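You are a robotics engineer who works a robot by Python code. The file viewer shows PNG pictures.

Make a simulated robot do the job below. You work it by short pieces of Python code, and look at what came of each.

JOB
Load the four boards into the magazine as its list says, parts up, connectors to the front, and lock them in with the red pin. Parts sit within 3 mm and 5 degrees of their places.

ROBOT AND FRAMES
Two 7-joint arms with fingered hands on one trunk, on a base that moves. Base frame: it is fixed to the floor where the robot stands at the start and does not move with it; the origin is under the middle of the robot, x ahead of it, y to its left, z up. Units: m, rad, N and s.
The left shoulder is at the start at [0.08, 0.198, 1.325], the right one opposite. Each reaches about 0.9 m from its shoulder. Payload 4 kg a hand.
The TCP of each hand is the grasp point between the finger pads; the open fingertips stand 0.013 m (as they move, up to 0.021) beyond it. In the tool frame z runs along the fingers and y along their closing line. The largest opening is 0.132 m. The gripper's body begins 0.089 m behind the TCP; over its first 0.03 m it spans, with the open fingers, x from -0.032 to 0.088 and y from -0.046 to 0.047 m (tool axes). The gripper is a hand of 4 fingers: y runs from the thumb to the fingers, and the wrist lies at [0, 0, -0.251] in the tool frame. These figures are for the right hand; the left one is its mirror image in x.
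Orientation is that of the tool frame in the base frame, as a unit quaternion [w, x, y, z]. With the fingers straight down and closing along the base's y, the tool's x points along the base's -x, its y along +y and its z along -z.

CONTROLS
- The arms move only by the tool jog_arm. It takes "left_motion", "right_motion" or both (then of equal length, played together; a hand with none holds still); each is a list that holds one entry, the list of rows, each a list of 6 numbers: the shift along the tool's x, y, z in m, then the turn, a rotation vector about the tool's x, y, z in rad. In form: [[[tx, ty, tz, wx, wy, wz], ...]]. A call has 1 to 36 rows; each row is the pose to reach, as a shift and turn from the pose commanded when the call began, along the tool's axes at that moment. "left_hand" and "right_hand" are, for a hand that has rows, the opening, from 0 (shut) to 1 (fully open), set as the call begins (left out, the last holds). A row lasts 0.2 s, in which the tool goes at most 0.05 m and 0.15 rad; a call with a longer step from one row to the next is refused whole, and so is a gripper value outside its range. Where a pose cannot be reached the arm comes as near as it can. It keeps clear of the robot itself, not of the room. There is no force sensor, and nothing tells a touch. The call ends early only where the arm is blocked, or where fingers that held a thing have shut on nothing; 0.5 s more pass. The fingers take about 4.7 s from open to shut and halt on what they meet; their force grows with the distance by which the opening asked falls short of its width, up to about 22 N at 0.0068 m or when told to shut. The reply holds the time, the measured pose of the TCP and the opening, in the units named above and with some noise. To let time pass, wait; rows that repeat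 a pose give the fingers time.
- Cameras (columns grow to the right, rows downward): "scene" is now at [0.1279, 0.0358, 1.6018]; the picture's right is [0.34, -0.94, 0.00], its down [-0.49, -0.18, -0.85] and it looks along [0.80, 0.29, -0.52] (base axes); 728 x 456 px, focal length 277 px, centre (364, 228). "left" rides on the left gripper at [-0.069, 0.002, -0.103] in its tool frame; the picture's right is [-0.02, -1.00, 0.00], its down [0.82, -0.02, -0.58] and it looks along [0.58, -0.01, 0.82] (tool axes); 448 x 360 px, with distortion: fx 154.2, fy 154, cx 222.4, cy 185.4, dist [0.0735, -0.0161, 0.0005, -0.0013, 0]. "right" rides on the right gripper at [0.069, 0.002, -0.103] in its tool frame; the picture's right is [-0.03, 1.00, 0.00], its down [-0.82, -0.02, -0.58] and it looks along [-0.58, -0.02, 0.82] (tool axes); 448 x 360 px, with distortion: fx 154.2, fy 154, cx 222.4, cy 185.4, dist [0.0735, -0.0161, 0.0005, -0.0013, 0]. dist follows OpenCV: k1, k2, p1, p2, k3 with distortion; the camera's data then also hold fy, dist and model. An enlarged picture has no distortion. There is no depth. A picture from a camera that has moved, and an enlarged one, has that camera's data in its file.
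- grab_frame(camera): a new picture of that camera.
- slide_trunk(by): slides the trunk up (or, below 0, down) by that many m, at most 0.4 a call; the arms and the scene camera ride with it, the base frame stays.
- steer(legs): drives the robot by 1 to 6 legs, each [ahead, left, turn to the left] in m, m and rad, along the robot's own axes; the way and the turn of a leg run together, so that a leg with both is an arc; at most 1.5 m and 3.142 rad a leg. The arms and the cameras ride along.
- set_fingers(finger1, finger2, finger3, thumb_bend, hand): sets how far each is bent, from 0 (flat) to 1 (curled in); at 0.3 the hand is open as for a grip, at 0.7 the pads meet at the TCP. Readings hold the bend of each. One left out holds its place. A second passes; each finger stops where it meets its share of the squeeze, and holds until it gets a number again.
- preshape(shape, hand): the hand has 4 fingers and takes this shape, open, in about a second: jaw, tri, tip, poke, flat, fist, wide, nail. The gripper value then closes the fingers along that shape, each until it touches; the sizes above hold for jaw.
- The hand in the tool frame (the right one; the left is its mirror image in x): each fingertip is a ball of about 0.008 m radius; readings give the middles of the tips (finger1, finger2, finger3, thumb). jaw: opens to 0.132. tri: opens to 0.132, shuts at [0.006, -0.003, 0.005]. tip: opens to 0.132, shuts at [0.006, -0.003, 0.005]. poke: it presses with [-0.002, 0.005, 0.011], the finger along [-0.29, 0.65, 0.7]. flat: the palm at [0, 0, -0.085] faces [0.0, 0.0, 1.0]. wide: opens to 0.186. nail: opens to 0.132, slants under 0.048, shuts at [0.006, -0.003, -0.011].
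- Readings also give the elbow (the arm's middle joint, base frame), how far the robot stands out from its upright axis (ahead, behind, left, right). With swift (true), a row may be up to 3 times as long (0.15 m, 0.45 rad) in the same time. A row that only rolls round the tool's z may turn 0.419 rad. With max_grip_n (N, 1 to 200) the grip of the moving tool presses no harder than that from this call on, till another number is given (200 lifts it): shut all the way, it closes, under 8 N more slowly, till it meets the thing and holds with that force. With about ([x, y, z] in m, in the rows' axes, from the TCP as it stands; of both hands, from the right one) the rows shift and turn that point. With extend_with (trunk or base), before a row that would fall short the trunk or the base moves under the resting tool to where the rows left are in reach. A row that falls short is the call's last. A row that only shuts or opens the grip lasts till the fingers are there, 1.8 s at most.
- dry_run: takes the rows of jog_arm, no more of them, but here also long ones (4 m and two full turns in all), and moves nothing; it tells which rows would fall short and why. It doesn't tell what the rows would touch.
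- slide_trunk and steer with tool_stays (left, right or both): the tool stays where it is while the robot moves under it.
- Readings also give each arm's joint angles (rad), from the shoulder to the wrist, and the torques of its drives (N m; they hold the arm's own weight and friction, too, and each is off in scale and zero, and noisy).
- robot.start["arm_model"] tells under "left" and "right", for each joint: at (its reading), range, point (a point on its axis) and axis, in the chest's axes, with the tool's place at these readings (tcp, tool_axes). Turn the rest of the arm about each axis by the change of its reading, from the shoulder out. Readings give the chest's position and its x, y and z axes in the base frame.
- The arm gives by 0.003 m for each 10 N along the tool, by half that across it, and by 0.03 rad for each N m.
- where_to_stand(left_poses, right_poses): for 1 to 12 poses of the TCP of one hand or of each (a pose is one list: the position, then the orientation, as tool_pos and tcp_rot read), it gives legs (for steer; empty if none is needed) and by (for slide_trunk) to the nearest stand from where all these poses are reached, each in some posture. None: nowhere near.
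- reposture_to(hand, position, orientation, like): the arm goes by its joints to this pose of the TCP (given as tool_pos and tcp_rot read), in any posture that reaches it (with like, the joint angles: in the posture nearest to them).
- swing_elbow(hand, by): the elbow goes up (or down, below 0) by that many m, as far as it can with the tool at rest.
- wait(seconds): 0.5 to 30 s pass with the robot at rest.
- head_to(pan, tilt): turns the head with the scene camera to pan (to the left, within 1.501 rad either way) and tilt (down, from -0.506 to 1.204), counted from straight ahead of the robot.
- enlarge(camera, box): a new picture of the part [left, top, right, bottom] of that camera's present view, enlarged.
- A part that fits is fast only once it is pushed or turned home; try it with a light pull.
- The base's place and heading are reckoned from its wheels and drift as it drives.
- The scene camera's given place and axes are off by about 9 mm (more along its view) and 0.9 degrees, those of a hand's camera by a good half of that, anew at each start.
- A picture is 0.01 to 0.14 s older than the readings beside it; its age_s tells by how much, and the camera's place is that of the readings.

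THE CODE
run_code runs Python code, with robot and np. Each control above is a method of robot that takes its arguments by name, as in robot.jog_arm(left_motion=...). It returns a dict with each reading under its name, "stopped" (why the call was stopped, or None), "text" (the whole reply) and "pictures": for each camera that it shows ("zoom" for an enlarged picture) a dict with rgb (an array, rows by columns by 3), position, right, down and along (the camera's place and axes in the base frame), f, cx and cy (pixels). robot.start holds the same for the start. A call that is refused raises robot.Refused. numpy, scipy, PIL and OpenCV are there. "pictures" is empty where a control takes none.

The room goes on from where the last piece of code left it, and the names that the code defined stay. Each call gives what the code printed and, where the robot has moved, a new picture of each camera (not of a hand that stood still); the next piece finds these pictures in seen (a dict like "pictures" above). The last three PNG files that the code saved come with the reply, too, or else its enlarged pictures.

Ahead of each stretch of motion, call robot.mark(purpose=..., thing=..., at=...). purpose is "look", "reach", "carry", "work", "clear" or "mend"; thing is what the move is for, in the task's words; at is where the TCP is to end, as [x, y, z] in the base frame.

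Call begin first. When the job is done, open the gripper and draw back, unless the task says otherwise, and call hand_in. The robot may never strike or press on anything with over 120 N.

Request:
begin()

```text
The code runs in /workdir/runs/start0.
t: 0.0
left_tool_pos: [0.4144, 0.3302, 0.9873]
left_tcp_rot: [0.001, 0.0, 1.0, 0.0]
left_finger_gap: 0.1318
left_shape: jaw
left_bend: [0.3, 0.3, 0.3, 0.3]
left_fingertips: [[-0.0182, 0.0727, 0.0052], [0.0179, 0.074, 0.005], [0.0174, -0.0744, 0.0047], [-0.0179, -0.0744, 0.0042]]
left_joint angles: [0.379, -0.607, 1.663, 0.977, 1.196, -2.754, 2.388]
left_joint torques: [-0.8, 7.55, 11.52, 4.9, 0.02, -0.1, 0.04]
left_elbow: [0.1436, 0.2231, 1.1343]
right_tool_pos: [0.5291, -0.0168, 0.9872]
right_tcp_rot: [0.0, 0.0, 1.0, 0.0]
right_finger_gap: 0.1319
right_shape: jaw
right_bend: [0.3, 0.3, 0.3, 0.3]
right_fingertips: [[0.0172, 0.075, 0.0051], [-0.0177, 0.0738, 0.004], [-0.0185, -0.0742, 0.0046], [0.0178, -0.0747, 0.0054]]
right_joint angles: [-0.38, 0.161, 1.012, 0.89, 1.845, 2.862, 0.654]
right_joint torques: [0.53, 11.92, 13.5, 5.95, 0.06, 0.0, 0.02]
right_elbow: [0.2632, -0.1255, 1.128]
trunk travel left (down, up): [-0.734, 0.106]
robot x, y, heading: [0.0027, -0.0028, -0.003]
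stands out: [0.591, 0.275, 0.414, 0.285]
chest position: [0.0022, 0.0015, 1.325]
chest axes: [[1.0, 0.0, -0.002], [0.0, 1.0, -0.0008], [0.002, 0.0008, 1.0]]
head pan, tilt: [0.349, 0.55]
at 0 s; pictures: scene, right, left
```

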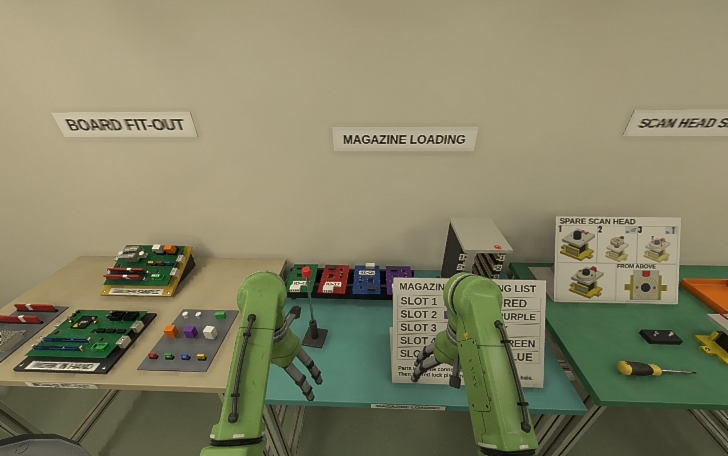

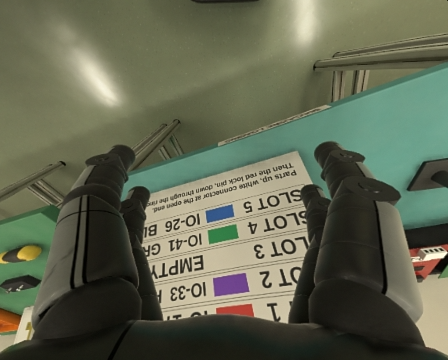

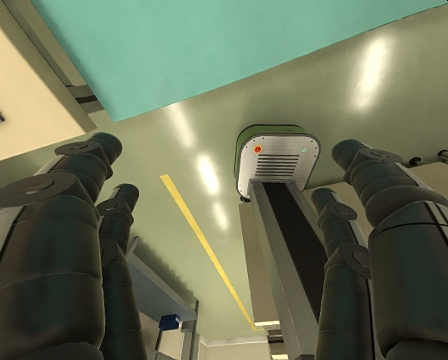

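```python
from PIL import Image
import json
print({k:(v if k not in('pictures',) else None) for k,v in robot.start.items()})
def sv(p,name): Image.fromarray(p['rgb']).save(name)
a=robot.enlarge(camera='scene',box=[270,240,430,360]); print(a['text']); sv(a['pictures']['zoom'],'a.png')
b=robot.enlarge(camera='scene',box=[380,265,560,395]); sv(b['pictures']['zoom'],'b.png')
c=robot.enlarge(camera='scene',box=[420,205,540,295]); sv(c['pictures']['zoom'],'c.png')
print({k:v for k,v in a['pictures']['zoom'].items() if k!='rgb'}, a['pictures']['zoom']['rgb'].shape)
```

```text
{'stopped': None, 'text': 't: 0.0\nleft_tool_pos: [0.4144, 0.3302, 0.9873]\nleft_tcp_rot: [0.001, 0.0, 1.0, 0.0]\nleft_finger_gap: 0.1318\nleft_shape: jaw\nleft_bend: [0.3, 0.3, 0.3, 0.3]\nleft_fingertips: [[-0.0182, 0.0727, 0.0052], [0.0179, 0.074, 0.005], [0.0174, -0.0744, 0.0047], [-0.0179, -0.0744, 0.0042]]\nleft_joint angles: [0.379, -0.607, 1.663, 0.977, 1.196, -2.754, 2.388]\nleft_joint torques: [-0.8, 7.55, 11.52, 4.9, 0.02, -0.1, 0.04]\nleft_elbow: [0.1436, 0.2231, 1.1343]\nright_tool_pos: [0.5291, -0.0168, 0.9872]\nright_tcp_rot: [0.0, 0.0, 1.0, 0.0]\nright_finger_gap: 0.1319\nright_shape: jaw\nright_bend: [0.3, 0.3, 0.3, 0.3]\nright_fingertips: [[0.0172, 0.075, 0.0051], [-0.0177, 0.0738, 0.004], [-0.0185, -0.0742, 0.0046], [0.0178, -0.0747, 0.0054]]\nright_joint angles: [-0.38, 0.161, 1.012, 0.89, 1.845, 2.862, 0.654]\nright_joint torques: [0.53, 11.92, 13.5, 5.95, 0.06, 0.0, 0.02]\nright_elbow: [0.2632, -0.1255, 1.128]\ntrunk travel left (down, up): [-0.734, 0.106]\nrobot x, y, heading: [0.0027, -0.0028, -0.003]\nstands out: [0.591, 0.275, 0.414, 0.285]\nchest position: [0.0022, 0.0015, 1.325]\nchest axes: [[1.0, 0.0, -0.002], [0.0, 1.0, -0.0008], [0.002, 0.0008, 1.0]]\nhead pan, tilt: [0.349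, 0.55]', 't': 0.0, 'left_tool_pos': [0.4144, 0.3302, 0.9873], 'left_tcp_rot': [0.001, 0.0, 1.0, 0.0], 'left_finger_gap': 0.1318, 'left_shape': 'jaw', 'left_bend': [0.3, 0.3, 0.3, 0.3], 'left_fingertips': [[-0.0182, 0.0727, 0.0052], [0.0179, 0.074, 0.005], [0.0174, -0.0744, 0.0047], [-0.0179, -0.0744, 0.0042]], 'left_joint angles': [0.379, -0.607, 1.663, 0.977, 1.196, -2.754, 2.388], 'left_joint torques': [-0.8, 7.55, 11.52, 4.9, 0.02, -0.1, 0.04], 'left_elbow': [0.1436, 0.2231, 1.1343], 'right_tool_pos': [0.5291, -0.0168, 0.9872], 'right_tcp_rot': [0.0, 0.0, 1.0, 0.0], 'right_finger_gap': 0.1319, 'right_shape': 'jaw', 'right_bend': [0.3, 0.3, 0.3, 0.3], 'right_fingertips': [[0.0172, 0.075, 0.0051], [-0.0177, 0.0738, 0.004], [-0.0185, -0.0742, 0.0046], [0.0178, -0.0747, 0.0054]], 'right_joint angles': [-0.38, 0.161, 1.012, 0.89, 1.845, 2.862, 0.654], 'right_joint torques': [0.53, 11.92, 13.5, 5.95, 0.06, 0.0, 0.02], 'right_elbow': [0.2632, -0.1255, 1.128], 'trunk travel left (down, up)': [-0.734, 0.106], 'robot x, y, heading': [0.0027, -0.0028, -0.003], 'stands out': [0.591, 0.275, 0.414, 0.285], 'chest position': [0.0022, 0.0015, 1.325], 'chest axes': [[1.0, 0.0, -0.002], [0.0, 1.0, -0.0008], [0.002, 0.0008, 1.0]], 'head pan, tilt': [0.349, 0.55], 'pictures': None, 'arm_model': {'left': {'at': [0.37839, -0.6072, 1.66295, 0.97738, 1.1959, -2.75378, 2.38813], 'range': [[-1.8675, 1.8675], [-1.15192, 2.16421], [-0.45379, 1.65806], [0.03491, 2.56563], [-2.86234, 2.86234], [-2.86234, 2.86234], [-3.00197, 3.00197]], 'point': [[0.0771, 0.1964, 0.1005], [0.0773, 0.1965, 0.0004], [-0.0115, 0.1612, -0.1377], [0.1409, 0.2218, -0.1887], [0.2371, 0.26, -0.1771], [0.4094, 0.3286, -0.0842], [0.4097, 0.3287, -0.1542]], 'axis': [[-0.002, -0.0008, 1.0], [0.3695, -0.9292, 0.0], [0.3695, -0.9292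, 0.0], [0.3695, -0.9292, 0.0], [-0.8307, -0.3303, -0.4481], [-0.6339, -0.5932, 0.4963], [-0.0041, -0.0022, 1.0]], 'slides': [False, False, False, False, False, False, False], 'tcp': [0.4104, 0.3291, -0.3355], 'tool_axes': [[-1.0, 0.0006, -0.0041], [0.0006, 1.0, 0.0022], [0.0041, 0.0022, -1.0]]}, 'right': {'at': [-0.38101, 0.16022, 1.01247, 0.88942, 1.84481, 2.86217, 0.6552], 'range': [[-1.8675, 1.8675], [-1.15192, 2.16421], [-0.45379, 1.65806], [0.03491, 2.56563], [-2.86234, 2.86234], [-2.86234, 2.86234], [-3.00197, 3.00197]], 'point': [[0.0771, -0.1986, 0.1002], [0.0773, -0.1986, 0.0001], [0.1025, -0.1885, -0.1656], [0.2593, -0.1257, -0.1971], [0.3549, -0.0874, -0.1826], [0.5245, -0.0194, -0.0843], [0.5248, -0.0193, -0.1543]], 'axis': [[0.002, 0.0008, -1.0], [0.3718, -0.9283, 0.0], [0.3718, -0.9283, 0.0], [0.3718, -0.9283, 0.0], [0.8175, 0.3275, 0.4737], [0.6884, 0.5281, -0.4972], [0.0034, 0.0012, -1.0]], 'slides': [False, False, False, False, False, False, False], 'tcp': [0.5254, -0.0191, -0.3356], 'tool_axes': [[-1.0, 0.0002, -0.0034], [0.0002, 1.0, 0.0012], [0.0034, 0.0012, -1.0]]}}}
3.80 times; it has an f, cx and cy of its own
{'position': array([0.1279, 0.0358, 1.6018]), 'right': array([ 0.3424, -0.9396,  0.    ]), 'down': array([-0.493 , -0.1797, -0.8513]), 'along': array([ 0.7998,  0.2915, -0.5247]), 'f': 1051.7, 'cx': 417.2, 'cy': -45.6, 'age_s': 0.021} (456, 728, 3)
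at 0 s; pictures: a.png, b.png, c.png
```

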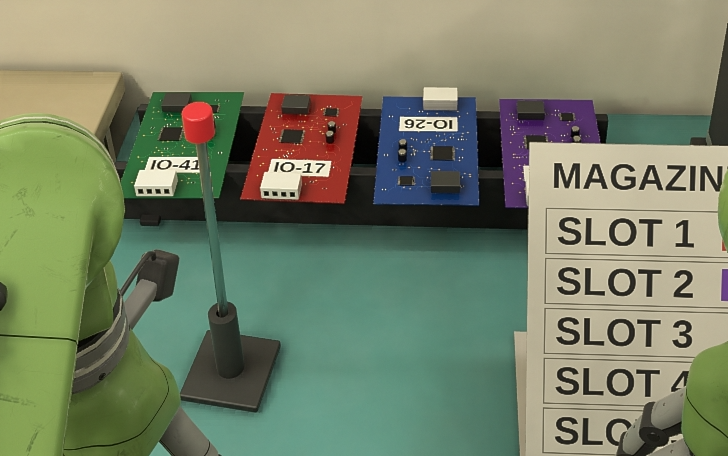

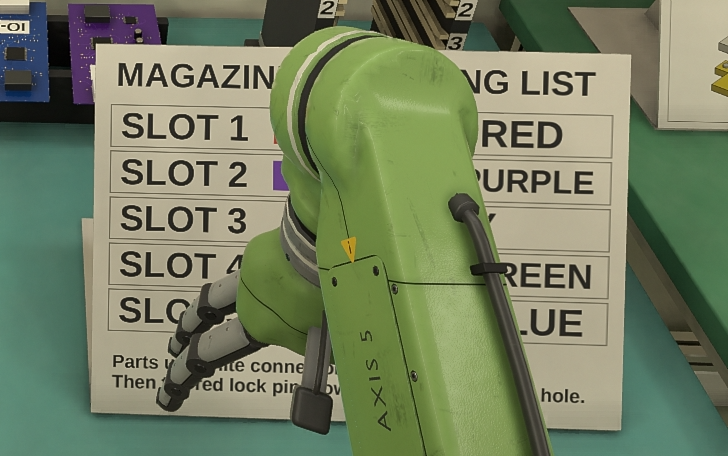

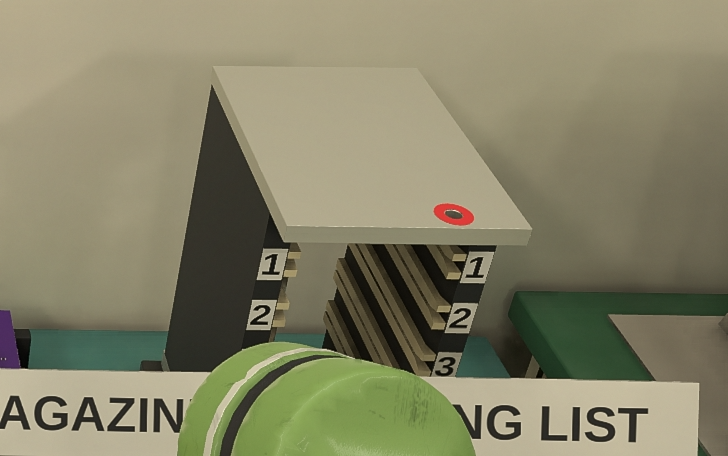

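```python
a=robot.enlarge(camera='right',box=[110,130,350,330]); Image.fromarray(a['pictures']['zoom']['rgb'][::-1,::-1]).resize((896,720)).save('a.png')
b=robot.enlarge(camera='scene',box=[280,250,360,305]); sv(b['pictures']['zoom'],'b.png')
c=robot.enlarge(camera='scene',box=[340,250,430,305]); sv(c['pictures']['zoom'],'c.png')
print(b['text'])
```

```text
8.29 times; it has an f, cx and cy of its own
at 0 s; pictures: a.png, b.png, c.png
```

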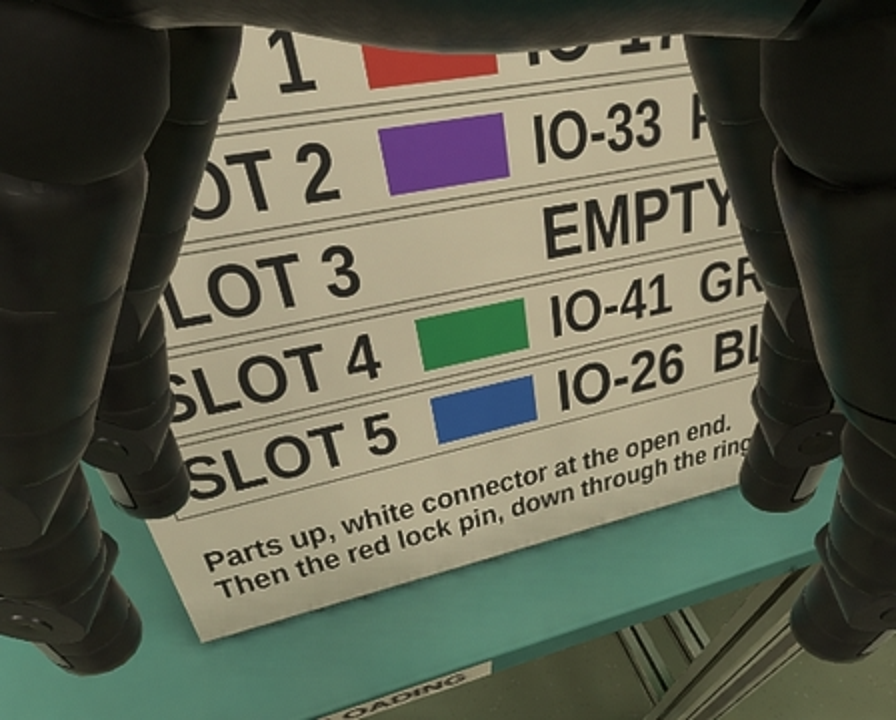

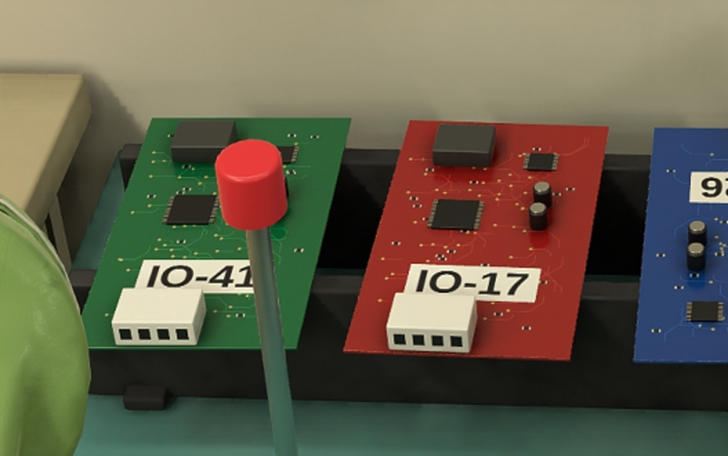

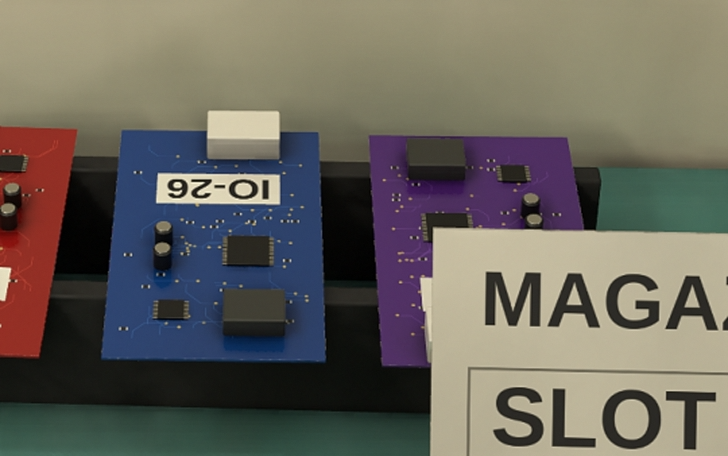

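```python
import cv2
from scipy.spatial.transform import Rotation as Rot
np.set_printoptions(precision=4,suppress=True,linewidth=160)
def ray(p,u,v):
    if 'dist' in p and p.get('dist') is not None:
        K=np.array([[p['f'],0,p['cx']],[0,p.get('fy',p['f']),p['cy']],[0,0,1]])
        x,y=cv2.undistortPoints(np.array([[[u,v]]],float),K,np.array(p['dist'],float))[0,0]
    else:
        x=(u-p['cx'])/p['f']; y=(v-p['cy'])/p['f']
    d=x*np.array(p['right'])+y*np.array(p['down'])+np.array(p['along'])
    return np.array(p['position'],float),d/np.linalg.norm(d)
def onz(p,u,v,z):
    o,d=ray(p,u,v); return o+d*(z-o[2])/d[2]
def tri(*rs):
    A=np.zeros((3,3));b=np.zeros(3)
    for o,d in rs:
        M=np.eye(3)-np.outer(d,d);A+=M;b+=M@o
    X=np.linalg.solve(A,b)
    return X,[float(np.linalg.norm(np.cross(X-o,d))) for o,d in rs]
def proj(p,X):
    X=np.atleast_2d(X)-np.array(p['position'])
    c=np.stack([X@np.array(p['right']),X@np.array(p['down']),X@np.array(p['along'])],1)
    if 'dist' in p and p.get('dist') is not None:
        K=np.array([[p['f'],0,p['cx']],[0,p.get('fy',p['f']),p['cy']],[0,0,1]])
        return cv2.projectPoints(c,np.zeros(3),np.zeros(3),K,np.array(p['dist'],float))[0][:,0]
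    return np.stack([p['cx']+p['f']*c[:,0]/c[:,2],p['cy']+p['f']*c[:,1]/c[:,2]],1)
def Z(cam,box,name=None):
    p=robot.enlarge(camera=cam,box=[int(x) for x in box])['pictures']['zoom']
    if name: sv(p,name)
    return p
P0=robot.start['pictures']
print({k:v for k,v in P0['right'].items() if k!='rgb'})
zr=Z('right',[280,100,448,235],'a.png')
zs=Z('scene',[290,315,450,415],'b.png')
zl=Z('left',[0,0,224,180],'c.png')
print(zr['rgb'].shape)
```

```text
{'position': array([ 0.461 , -0.0156,  1.0887]), 'right': array([ 0.028 ,  0.9996, -0.0012]), 'down': array([ 0.8172, -0.0221,  0.576 ]), 'along': array([ 0.5758, -0.0172, -0.8174]), 'f': 154.2, 'cx': 222.4, 'cy': 185.4, 'fy': 154.0, 'dist': array([ 0.0735, -0.0161,  0.0005, -0.0013,  0.    ]), 'model': 'radial', 'age_s': 0.023}
(358, 448, 3)
at 0 s; pictures: a.png, b.png, c.png
```

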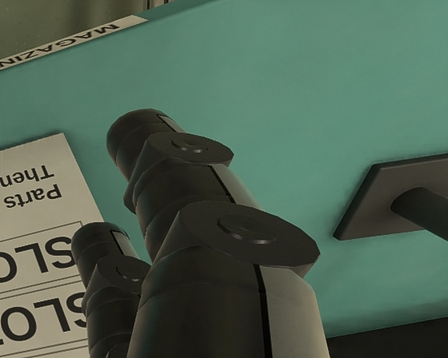

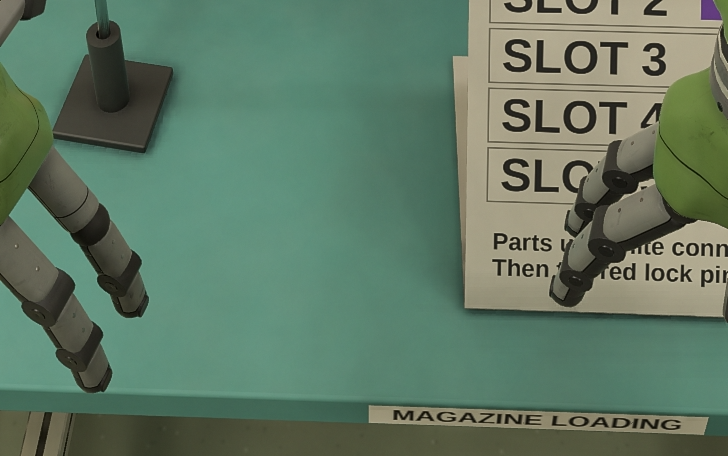

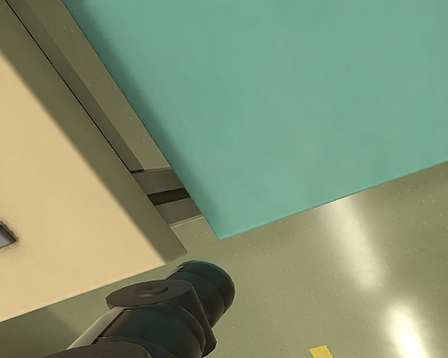

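```python
for n,a,b in [('sign',(63,133),(465,308)),('label',(147,21),(369,405)),('pinb1',(372,165),(145,147)),('pinb2',(336,236),(172,66))]:
    print(n,tri(ray(zr,*a),ray(zs,*b)))
S0=P0['scene']
for z in (0.78,0.8,0.82):
    print(z,'tablecorner L',onz(zl,220,237,z), 'R',onz(S0,586,410,z),'back',onz(S0,420,270,z))
```

```text
sign (array([0.5695, 0.1118, 0.8233]), [0.005725941529305658, 0.005725941529305798])
label (array([0.5061, 0.1544, 0.802 ]), [0.006739003635053956, 0.00673900363505384])
pinb1 (array([0.6092, 0.3548, 0.8082]), [0.0039855762095427245, 0.003985576209542652])
pinb2 (array([0.6737, 0.3654, 0.8116]), [0.0027197115973358866, 0.002719711597336297])
0.78 tablecorner L [0.4054 0.5297 0.78  ] R [ 0.6965 -0.4039  0.78  ] back [1.1262 0.129  0.78  ]
0.8 tablecorner L [0.4104 0.517  0.8   ] R [ 0.6826 -0.3932  0.8   ] back [1.1019 0.1267 0.8   ]
0.82 tablecorner L [0.4155 0.5043 0.82  ] R [ 0.6688 -0.3825  0.82  ] back [1.0776 0.1244 0.82  ]
at 0 s; pictures: none, as the robot has not moved
```

```python
zt=0.81
A=onz(zl,220,237,zt);B=onz(zl,447,160,zt);print('edge dir',np.arctan2((B-A)[0],-(B-A)[1]))
C=onz(zl,65,0,zt);print('side',np.arctan2((C-A)[1],(C-A)[0]))
A2=onz(zs,0,388,zt);B2=onz(zs,700,415,zt);print(np.arctan2((B2-A2)[0],-(B2-A2)[1]))
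th=0.31
def T(X,th=th): X=np.array(X); return np.array([X[0]*np.cos(th)+X[1]*np.sin(th),-X[0]*np.sin(th)+X[1]*np.cos(th),X[2]])
zb=b if False else None
zb=Z('scene',[280,250,360,305]);zc=Z('scene',[340,250,430,305]);zm=Z('scene',[420,205,540,295]);za=Z('scene',[270,240,430,360])
print('rail foot',T(onz(zb,400,405,zt)),T(onz(zb,145,410,zt)))
for z in (0.85,0.87,0.89):
    print(z,[T(onz(zb,*q,z)) for q in [(344,351),(570,360),(608,127),(410,121)]])
print('table',T(A),T(onz(S0,586,410,zt)),T(onz(S0,420,270,zt)))
print('sign',T(onz(S0,391,382,zt)),T(onz(S0,544,387,zt)), 'back foot',T(onz(zs,453,57,zt)))
for z in (1.0,1.03,1.06): print('signtop',z,T(onz(S0,393,278,z)),T(onz(S0,546,281,z)))
for z in (1.0,1.05,1.1): print('magtop',z,[T(onz(zm,*q,z)) for q in [(287,225),(532,229),(418,69),(214,66),(454,214)]])
print('mag rear left foot',T(onz(zm,163,366,zt)))
print('pin',T(onz(za,229,372,zt)))
```

```text
edge dir 0.30469931049375365
side 0.314241525509091
0.31318853413854736
rail foot [0.8905 0.1779 0.81  ] [0.8827 0.2955 0.81  ]
0.85 [array([0.884 , 0.1994, 0.85  ]), array([0.8825, 0.0964, 0.85  ]), array([1.0472, 0.0932, 0.85  ]), array([1.048 , 0.1953, 0.85  ])]
0.87 [array([0.864, 0.194, 0.87 ]), array([0.8625, 0.0937, 0.87  ]), array([1.0228, 0.0905, 0.87  ]), array([1.0236, 0.19  , 0.87  ])]
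0.89 [array([0.844 , 0.1885, 0.89  ]), array([0.8426, 0.091 , 0.89  ]), array([0.9985, 0.0879, 0.89  ]), array([0.9993, 0.1846, 0.89  ])]
table [0.549  0.3603 0.81  ] [ 0.5252 -0.5755  0.81  ] [ 1.0761 -0.2128  0.81  ]
sign [ 0.579  -0.0647  0.81  ] [ 0.5819 -0.4955  0.81  ] back foot [ 0.7676 -0.068   0.81  ]
signtop 1.0 [ 0.8069 -0.0713  1.    ] [ 0.8119 -0.5539  1.    ]
signtop 1.03 [ 0.7733 -0.068   1.03  ] [ 0.7781 -0.5266  1.03  ]
signtop 1.06 [ 0.7396 -0.0647  1.06  ] [ 0.7442 -0.4992  1.06  ]
magtop 1.0 [array([ 0.9728, -0.3431,  1.    ]), array([ 0.9748, -0.519 ,  1.    ]), array([ 1.2085, -0.5182,  1.    ]), array([ 1.2069, -0.343 ,  1.    ]), array([ 0.9915, -0.4695,  1.    ])]
magtop 1.05 [array([ 0.903, -0.315,  1.05 ]), array([ 0.9049, -0.4763,  1.05  ]), array([ 1.1191, -0.4756,  1.05  ]), array([ 1.1176, -0.3149,  1.05  ]), array([ 0.9201, -0.4309,  1.05  ])]
magtop 1.1 [array([ 0.8332, -0.2869,  1.1   ]), array([ 0.8349, -0.4336,  1.1   ]), array([ 1.0297, -0.4329,  1.1   ]), array([ 1.0284, -0.2868,  1.1   ]), array([ 0.8488, -0.3923,  1.1   ])]
mag rear left foot [ 1.0323 -0.2926  0.81  ]
pin [0.7158 0.1825 0.81  ]
at 0 s; pictures: 012_zoom.png, 013_zoom.png, 014_zoom.png
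```

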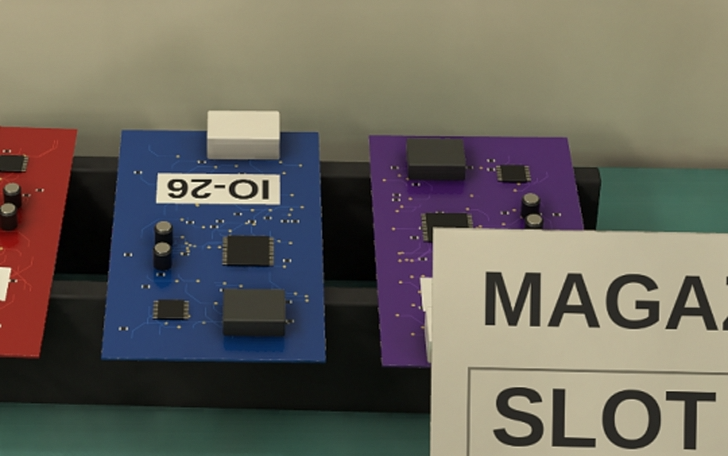

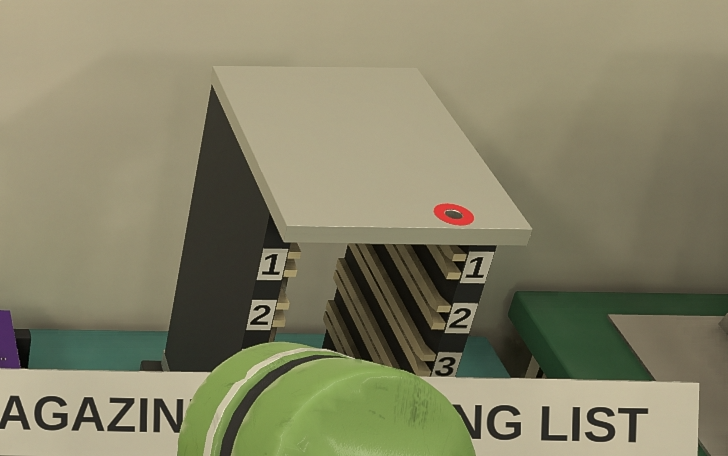

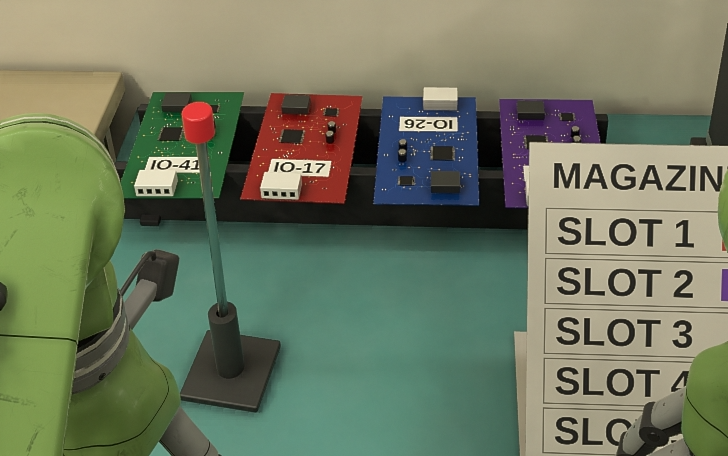

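```python
z1=Z('right',[170,190,330,320],'a.png')
z2=Z('scene',[380,270,480,345],'b.png')
z3=Z('scene',[530,200,728,330],'c.png')
```

```text
at 0 s; pictures: a.png, b.png, c.png
```

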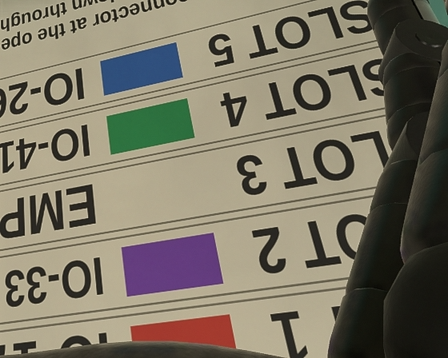

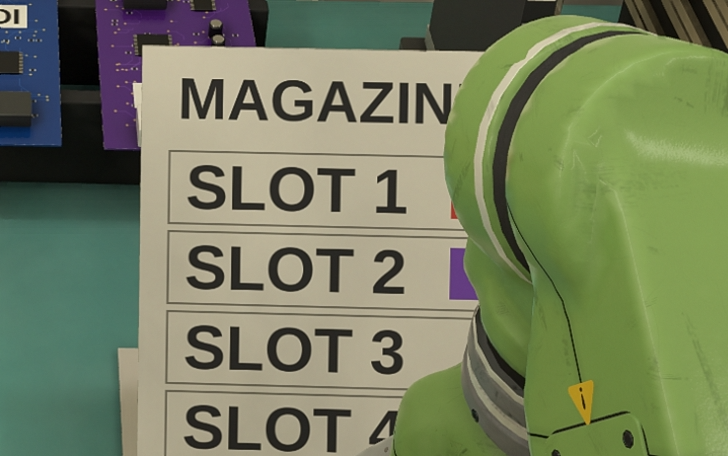

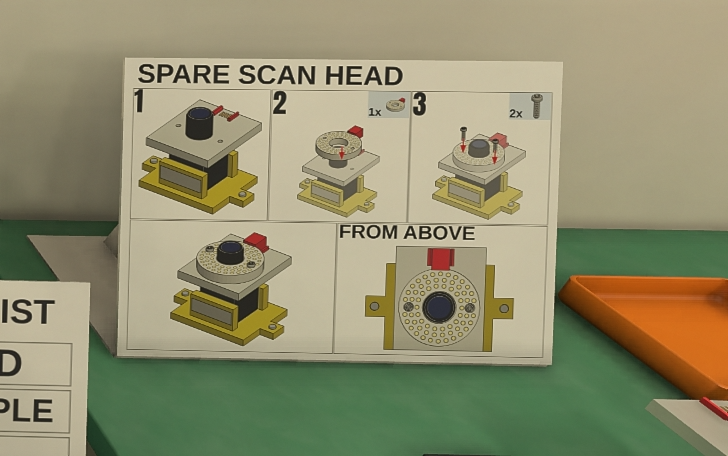

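```python
for n,a,b in [('purple TL',(222,283),(450,248)),('purple BL',(214,233),(450,298)),('red BL',(229,315),(451,218))]:
    X,e=tri(ray(z1,*a),ray(z2,*b));print(n,T(X),e)
print(T([0.5695, 0.1118, 0.8233]))
print('hands',T(robot.start['left_tool_pos']),T(robot.start['right_tool_pos']))
z4=Z('scene',[430,240,520,290],'a.png')
z5=Z('scene',[370,320,420,390],'b.png')
z6=Z('scene',[250,380,620,456],'c.png')
```

```text
purple TL [ 0.6839 -0.2067  0.9922] [0.0030005738364724866, 0.0030005738364725985]
purple BL [ 0.6697 -0.2057  0.9745] [0.0037487776428714865, 0.003748777642871422]
red BL [ 0.6917 -0.2068  1.0035] [0.003203252634056336, 0.003203252634056326]
[ 0.5765 -0.0673  0.8233]
hands [0.4954 0.188  0.9873] [ 0.4988 -0.1774  0.9872]
at 0 s; pictures: a.png, b.png, c.png
```

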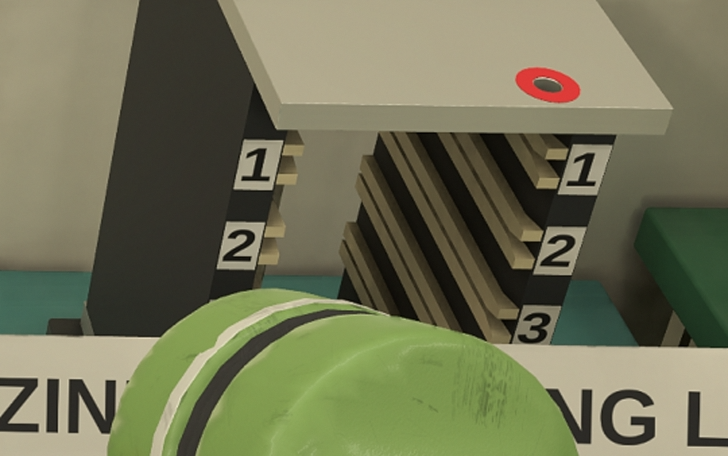

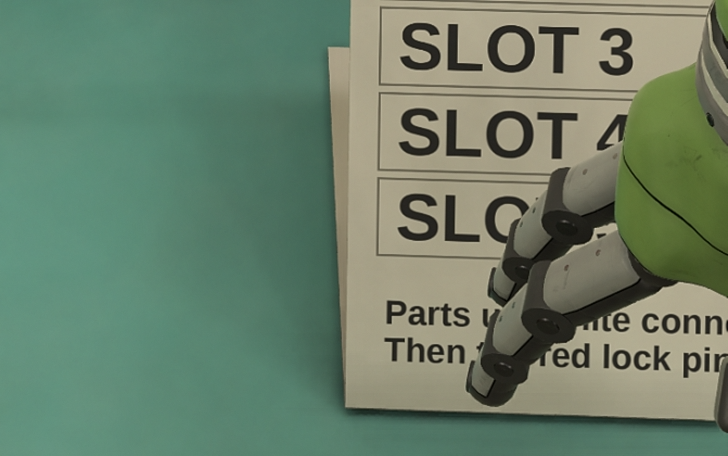

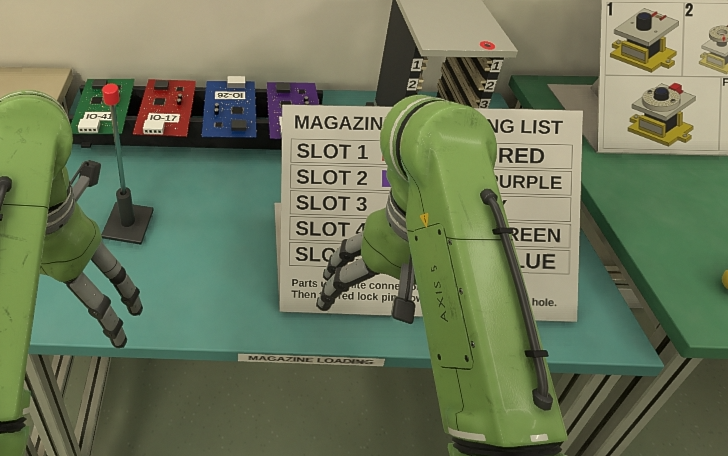

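```python
z4=Z('scene',[520,240,590,310],'a.png')
z5=Z('scene',[530,290,728,430],'b.png')
z6=Z('scene',[0,220,290,420],'c.png')
```

```text
at 0 s; pictures: a.png, b.png, c.png
```

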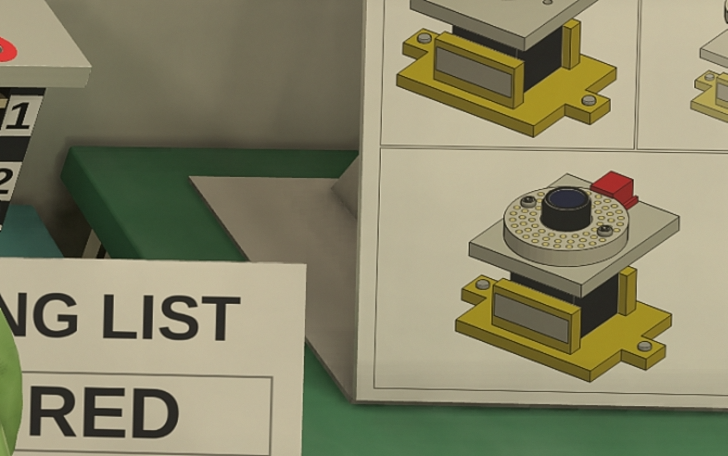

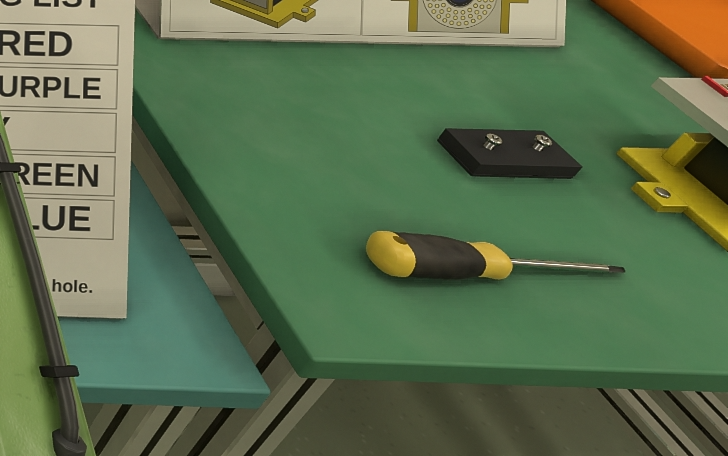

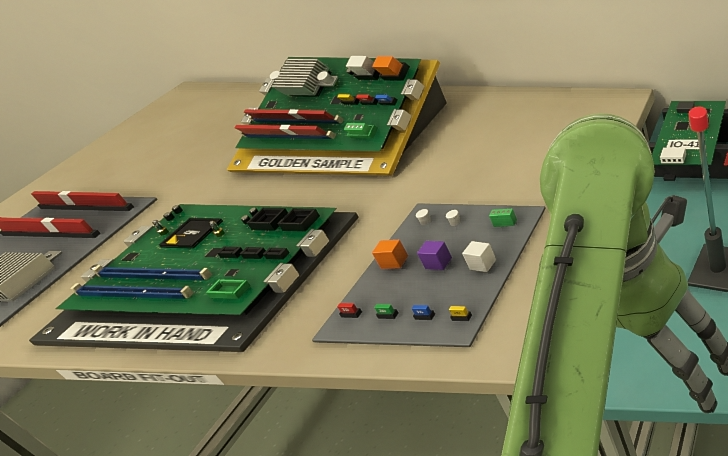

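```python
def Ti(X,th=th): return T(X,-th)
def onplane(p,u,v,ax,val):
    o,d=ray(p,u,v);o=T(o);d=T(d);return o+d*(val-o[ax])/d[ax]
z4=Z('scene',[430,240,520,290],'a.png')
for zr_ in (1.08,1.09,1.10):
    c=T(onz(z4,281,103,zr_)); print('roof',c, T(onz(z4,672,109,zr_)),'hole',T(onz(z4,547,85,zr_)))
    e=onplane(z4,241,139,1,c[1]); print(' wall front',e,onplane(z4,215,268,1,c[1]))
    for q in [(290,163),(272,243),(558,168),(533,250),(510,328)]: print('   ',onplane(z4,*q,0,e[0]))
AM=robot.start['arm_model']
def fk(side,q,all=False):
    m=AM[side];R=np.eye(3);t=np.zeros(3);pts=[];axs=[]
    for i in range(7):
        p=np.array(m['point'][i]);a=np.array(m['axis'][i]);a=a/np.linalg.norm(a)
        pts.append(R@p+t);axs.append(R@a)
        Ri=Rot.from_rotvec(a*(q[i]-m['at'][i])).as_matrix()
        t=R@(p-Ri@p)+t;R=R@Ri
    P=R@np.array(m['tcp'])+t;Rt=R@np.array(m['tool_axes']).T
    return (P,Rt,np.array(pts),np.array(axs)) if all else (P,Rt)
print(fk('left',np.zeros(7),True));print(fk('right',np.zeros(7),True))
```

```text
roof [ 0.8604 -0.2978  1.08  ] [ 0.8624 -0.4503  1.08  ] hole [ 0.8769 -0.4072  1.08  ]
 wall front [ 0.8924 -0.2978  1.0381] [ 0.8889 -0.2978  0.9715]
    [ 0.8924 -0.3203  1.0263]
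    [ 0.8924 -0.3209  0.9832]
    [ 0.8924 -0.4306  1.027 ]
    [ 0.8924 -0.4312  0.983 ]
    [ 0.8924 -0.4321  0.939 ]
roof [ 0.8464 -0.2922  1.09  ] [ 0.8484 -0.4417  1.09  ] hole [ 0.8626 -0.3995  1.09  ]
 wall front [ 0.8779 -0.2922  1.0489] [ 0.8744 -0.2922  0.9836]
    [ 0.8779 -0.3142  1.0373]
    [ 0.8779 -0.3148  0.9951]
    [ 0.8779 -0.4224  1.038 ]
    [ 0.8779 -0.423   0.9948]
    [ 0.8779 -0.4239  0.9517]
roof [ 0.8325 -0.2866  1.1   ] [ 0.8344 -0.4332  1.1   ] hole [ 0.8483 -0.3918  1.1   ]
 wall front [ 0.8633 -0.2866  1.0597] [ 0.8599 -0.2866  0.9957]
    [ 0.8633 -0.3082  1.0483]
    [ 0.8633 -0.3087  1.0069]
    [ 0.8633 -0.4143  1.049 ]
    [ 0.8633 -0.4148  1.0067]
    [ 0.8633 -0.4157  0.9644]
(array([ 0.0793,  0.1973, -0.8919]), array([[-0.0002,  1.    ,  0.0022],
       [ 1.    ,  0.0002,  0.0008],
       [ 0.0008,  0.0022, -1.    ]]), array([[ 0.0771,  0.1964,  0.1005],
       [ 0.0773,  0.1965,  0.0004],
       [ 0.0776,  0.1966, -0.1675],
       [ 0.114 ,  0.1968, -0.3354],
       [ 0.0782,  0.1968, -0.4332],
       [ 0.0787,  0.197 , -0.6406],
       [ 0.0789,  0.1971, -0.7106]]), array([[-0.002 , -0.0008,  1.    ],
       [ 0.0001, -1.    , -0.0008],
       [ 0.0001, -1.    , -0.0008],
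       [ 0.0001, -1.    , -0.0008],
       [-0.0022, -0.0008,  1.    ],
       [-0.0009, -0.8663,  0.4995],
       [-0.0022, -0.0008,  1.    ]]))
(array([ 0.079 , -0.1979, -0.8922]), array([[ 0.    ,  1.    ,  0.002 ],
       [ 1.    , -0.    ,  0.0009],
       [ 0.0009,  0.002 , -1.    ]]), array([[ 0.0771, -0.1986,  0.1002],
       [ 0.0773, -0.1986,  0.0001],
       [ 0.0776, -0.1985, -0.1678],
       [ 0.114 , -0.1983, -0.3357],
       [ 0.0782, -0.1982, -0.4334],
       [ 0.0786, -0.1981, -0.6409],
       [ 0.0787, -0.198 , -0.7109]]), array([[ 0.002 ,  0.0008, -1.    ],
       [-0.0001, -1.    , -0.0008],
       [-0.0001, -1.    , -0.0008],
       [-0.0001, -1.    , -0.0008],
       [ 0.002 ,  0.0009, -1.    ],
       [ 0.001 , -0.8655, -0.501 ],
       [ 0.002 ,  0.0009, -1.    ]]))
at 0 s; pictures: a.png
```

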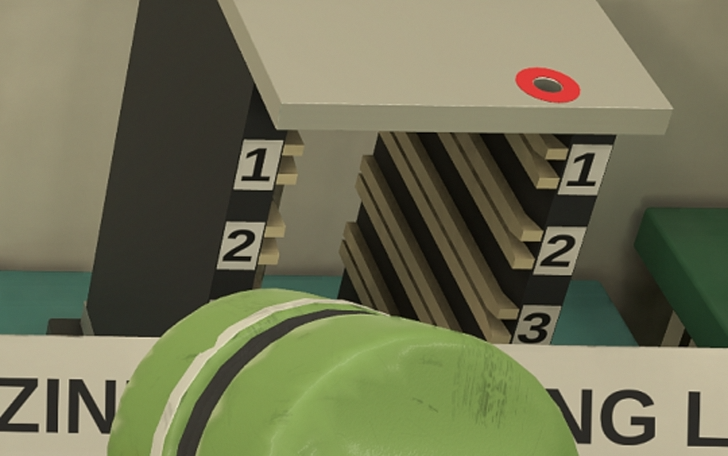

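```python
def chest(r): return np.array(r['chest position']),np.array(r['chest axes']).T
def Rq(q): return Rot.from_quat([q[1],q[2],q[3],q[0]]).as_matrix()
def qR(R): q=Rot.from_matrix(R).as_quat(); return [float(q[3]),float(q[0]),float(q[1]),float(q[2])]
def draw(p,pts,name,col=(255,0,0),img=None):
    im=p['rgb'].copy() if img is None else img
    for u,v in proj(p,np.array(pts)):
        if abs(u)<1e4 and abs(v)<1e4: cv2.drawMarker(im,(int(round(u)),int(round(v))),col,cv2.MARKER_CROSS,9,1)
    if name: Image.fromarray(im).save(name)
    return im
r=robot.start
for side,box,n in (('right',[400,260,540,400],'a.png'),('left',[210,260,350,410],'b.png')):
    p=Z('scene',box)
    c,Rc=chest(r);P,Rt,pts,axs=fk(side,r[side+'_joint angles'],True)
    W=[c+Rc@x for x in pts[4:]]
    tips=[np.array(r[side+'_tool_pos'])+Rq(r[side+'_tcp_rot'])@np.array(t) for t in r[side+'_fingertips']]
    im=draw(p,W+tips+[c+Rc@(pts[5]+0.05*axs[5]),c+Rc@(pts[5]-0.05*axs[5]),P0[side]['position']],None)
    d=(W[1]-p['position'])@p['along'];uv=proj(p,W[1])[0]
    cv2.circle(im,(int(uv[0]),int(uv[1])),int(0.05*p['f']/d),(0,0,255),1);Image.fromarray(im).save(n)
for z in (0.87,0.88):
    print([T(onz(zb,*q,z))[0].round(4) for q in [(570,360),(600,300),(600,280),(625,170),(625,153),(608,127)]])
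```

```text
[np.float64(0.8625), np.float64(0.9004), np.float64(0.9134), np.float64(0.9905), np.float64(1.0032), np.float64(1.0228)]
[np.float64(0.8525), np.float64(0.8899), np.float64(0.9027), np.float64(0.9788), np.float64(0.9913), np.float64(1.0107)]
at 0 s; pictures: a.png, b.png
```

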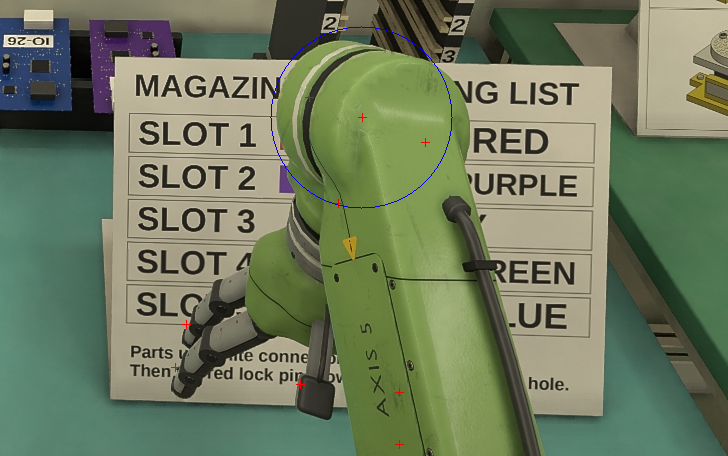

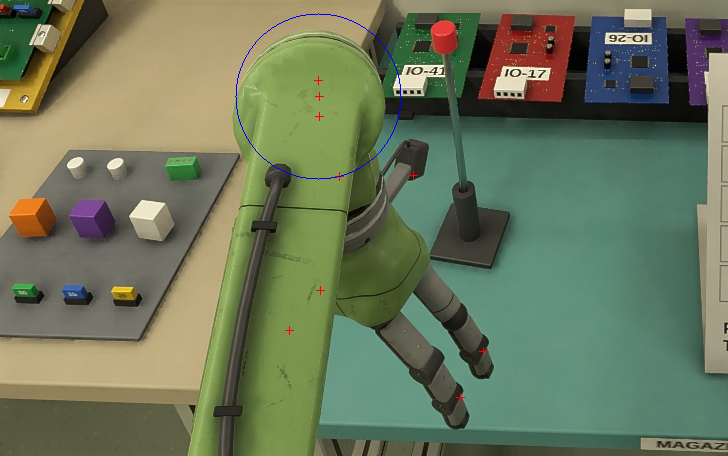

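```python
def mosaic(cam,box,s=6):
    W,H=(728,456) if cam=='scene' else (448,360)
    tw,thh=W/s,H/s
    tiles=[]
    xs=np.arange(box[0],box[2],tw*0.9);ys=np.arange(box[1],box[3],thh*0.9)
    for y in ys:
        for x in xs:
            x0=min(x,W-tw);y0=min(y,H-thh)
            tiles.append(Z(cam,[x0,y0,x0+tw,y0+thh]))
    f=float(np.median([t['f'] for t in tiles]))
    ex=np.array([[(0-t['cx'])/t['f'],(0-t['cy'])/t['f'],(t['rgb'].shape[1]-t['cx'])/t['f'],(t['rgb'].shape[0]-t['cy'])/t['f']] for t in tiles])
    cx=-ex[:,0].min()*f;cy=-ex[:,1].min()*f
    w=int(ex[:,2].max()*f+cx);h=int(ex[:,3].max()*f+cy)
    im=np.zeros((h,w,3),np.uint8)
    for t in tiles:
        k=f/t['f'];M=np.array([[k,0,cx-k*t['cx']],[0,k,cy-k*t['cy']]])
        a=cv2.warpAffine(t['rgb'],M,(w,h),flags=cv2.INTER_CUBIC);m=np.zeros(t['rgb'].shape[:2],np.uint8);m[2:-2,2:-2]=1
        m=cv2.warpAffine(m,M,(w,h),flags=cv2.INTER_NEAREST)>0;im[m]=a[m]
    p={k:np.mean([t[k] for t in tiles],0) for k in('position','right','down','along')}
    p.update(f=f,cx=cx,cy=cy,rgb=im,cam=cam,sd=np.std([t['position'] for t in tiles],0))
    return p
def crop(p,x0,y0,w,h,k=1,name=None):
    x0=int(max(0,x0));y0=int(max(0,y0))
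    q=dict(p);im=p['rgb'][y0:y0+int(h),x0:x0+int(w)]
    q['rgb']=cv2.resize(im,None,fx=k,fy=k,interpolation=cv2.INTER_CUBIC if k>=1 else cv2.INTER_AREA)
    q['f']=p['f']*k;q['cx']=(p['cx']-x0)*k;q['cy']=(p['cy']-y0)*k
    if name: sv(q,name)
    return q
import time
t0=time.time()
M0=mosaic('scene',[260,205,660,420]);print(M0['rgb'].shape,M0['sd'],time.time()-t0)
R0=mosaic('right',[0,100,448,360],3);print(R0['rgb'].shape,R0['sd'],time.time()-t0)
crop(M0,0,0,3000,2000,0.45,'a.png');crop(R0,0,0,3000,2000,0.8,'b.png')
g=robot.grab_frame(camera='scene');print(g.keys(),g['text'])
```

```text
(1506, 2690, 3) [0. 0. 0.] 9.85393738746643
(777, 1320, 3) [0. 0. 0.] 15.867419958114624
dict_keys(['stopped', 'text', 'taken', 'pictures']) taken
at 0 s; pictures: a.png, b.png
```

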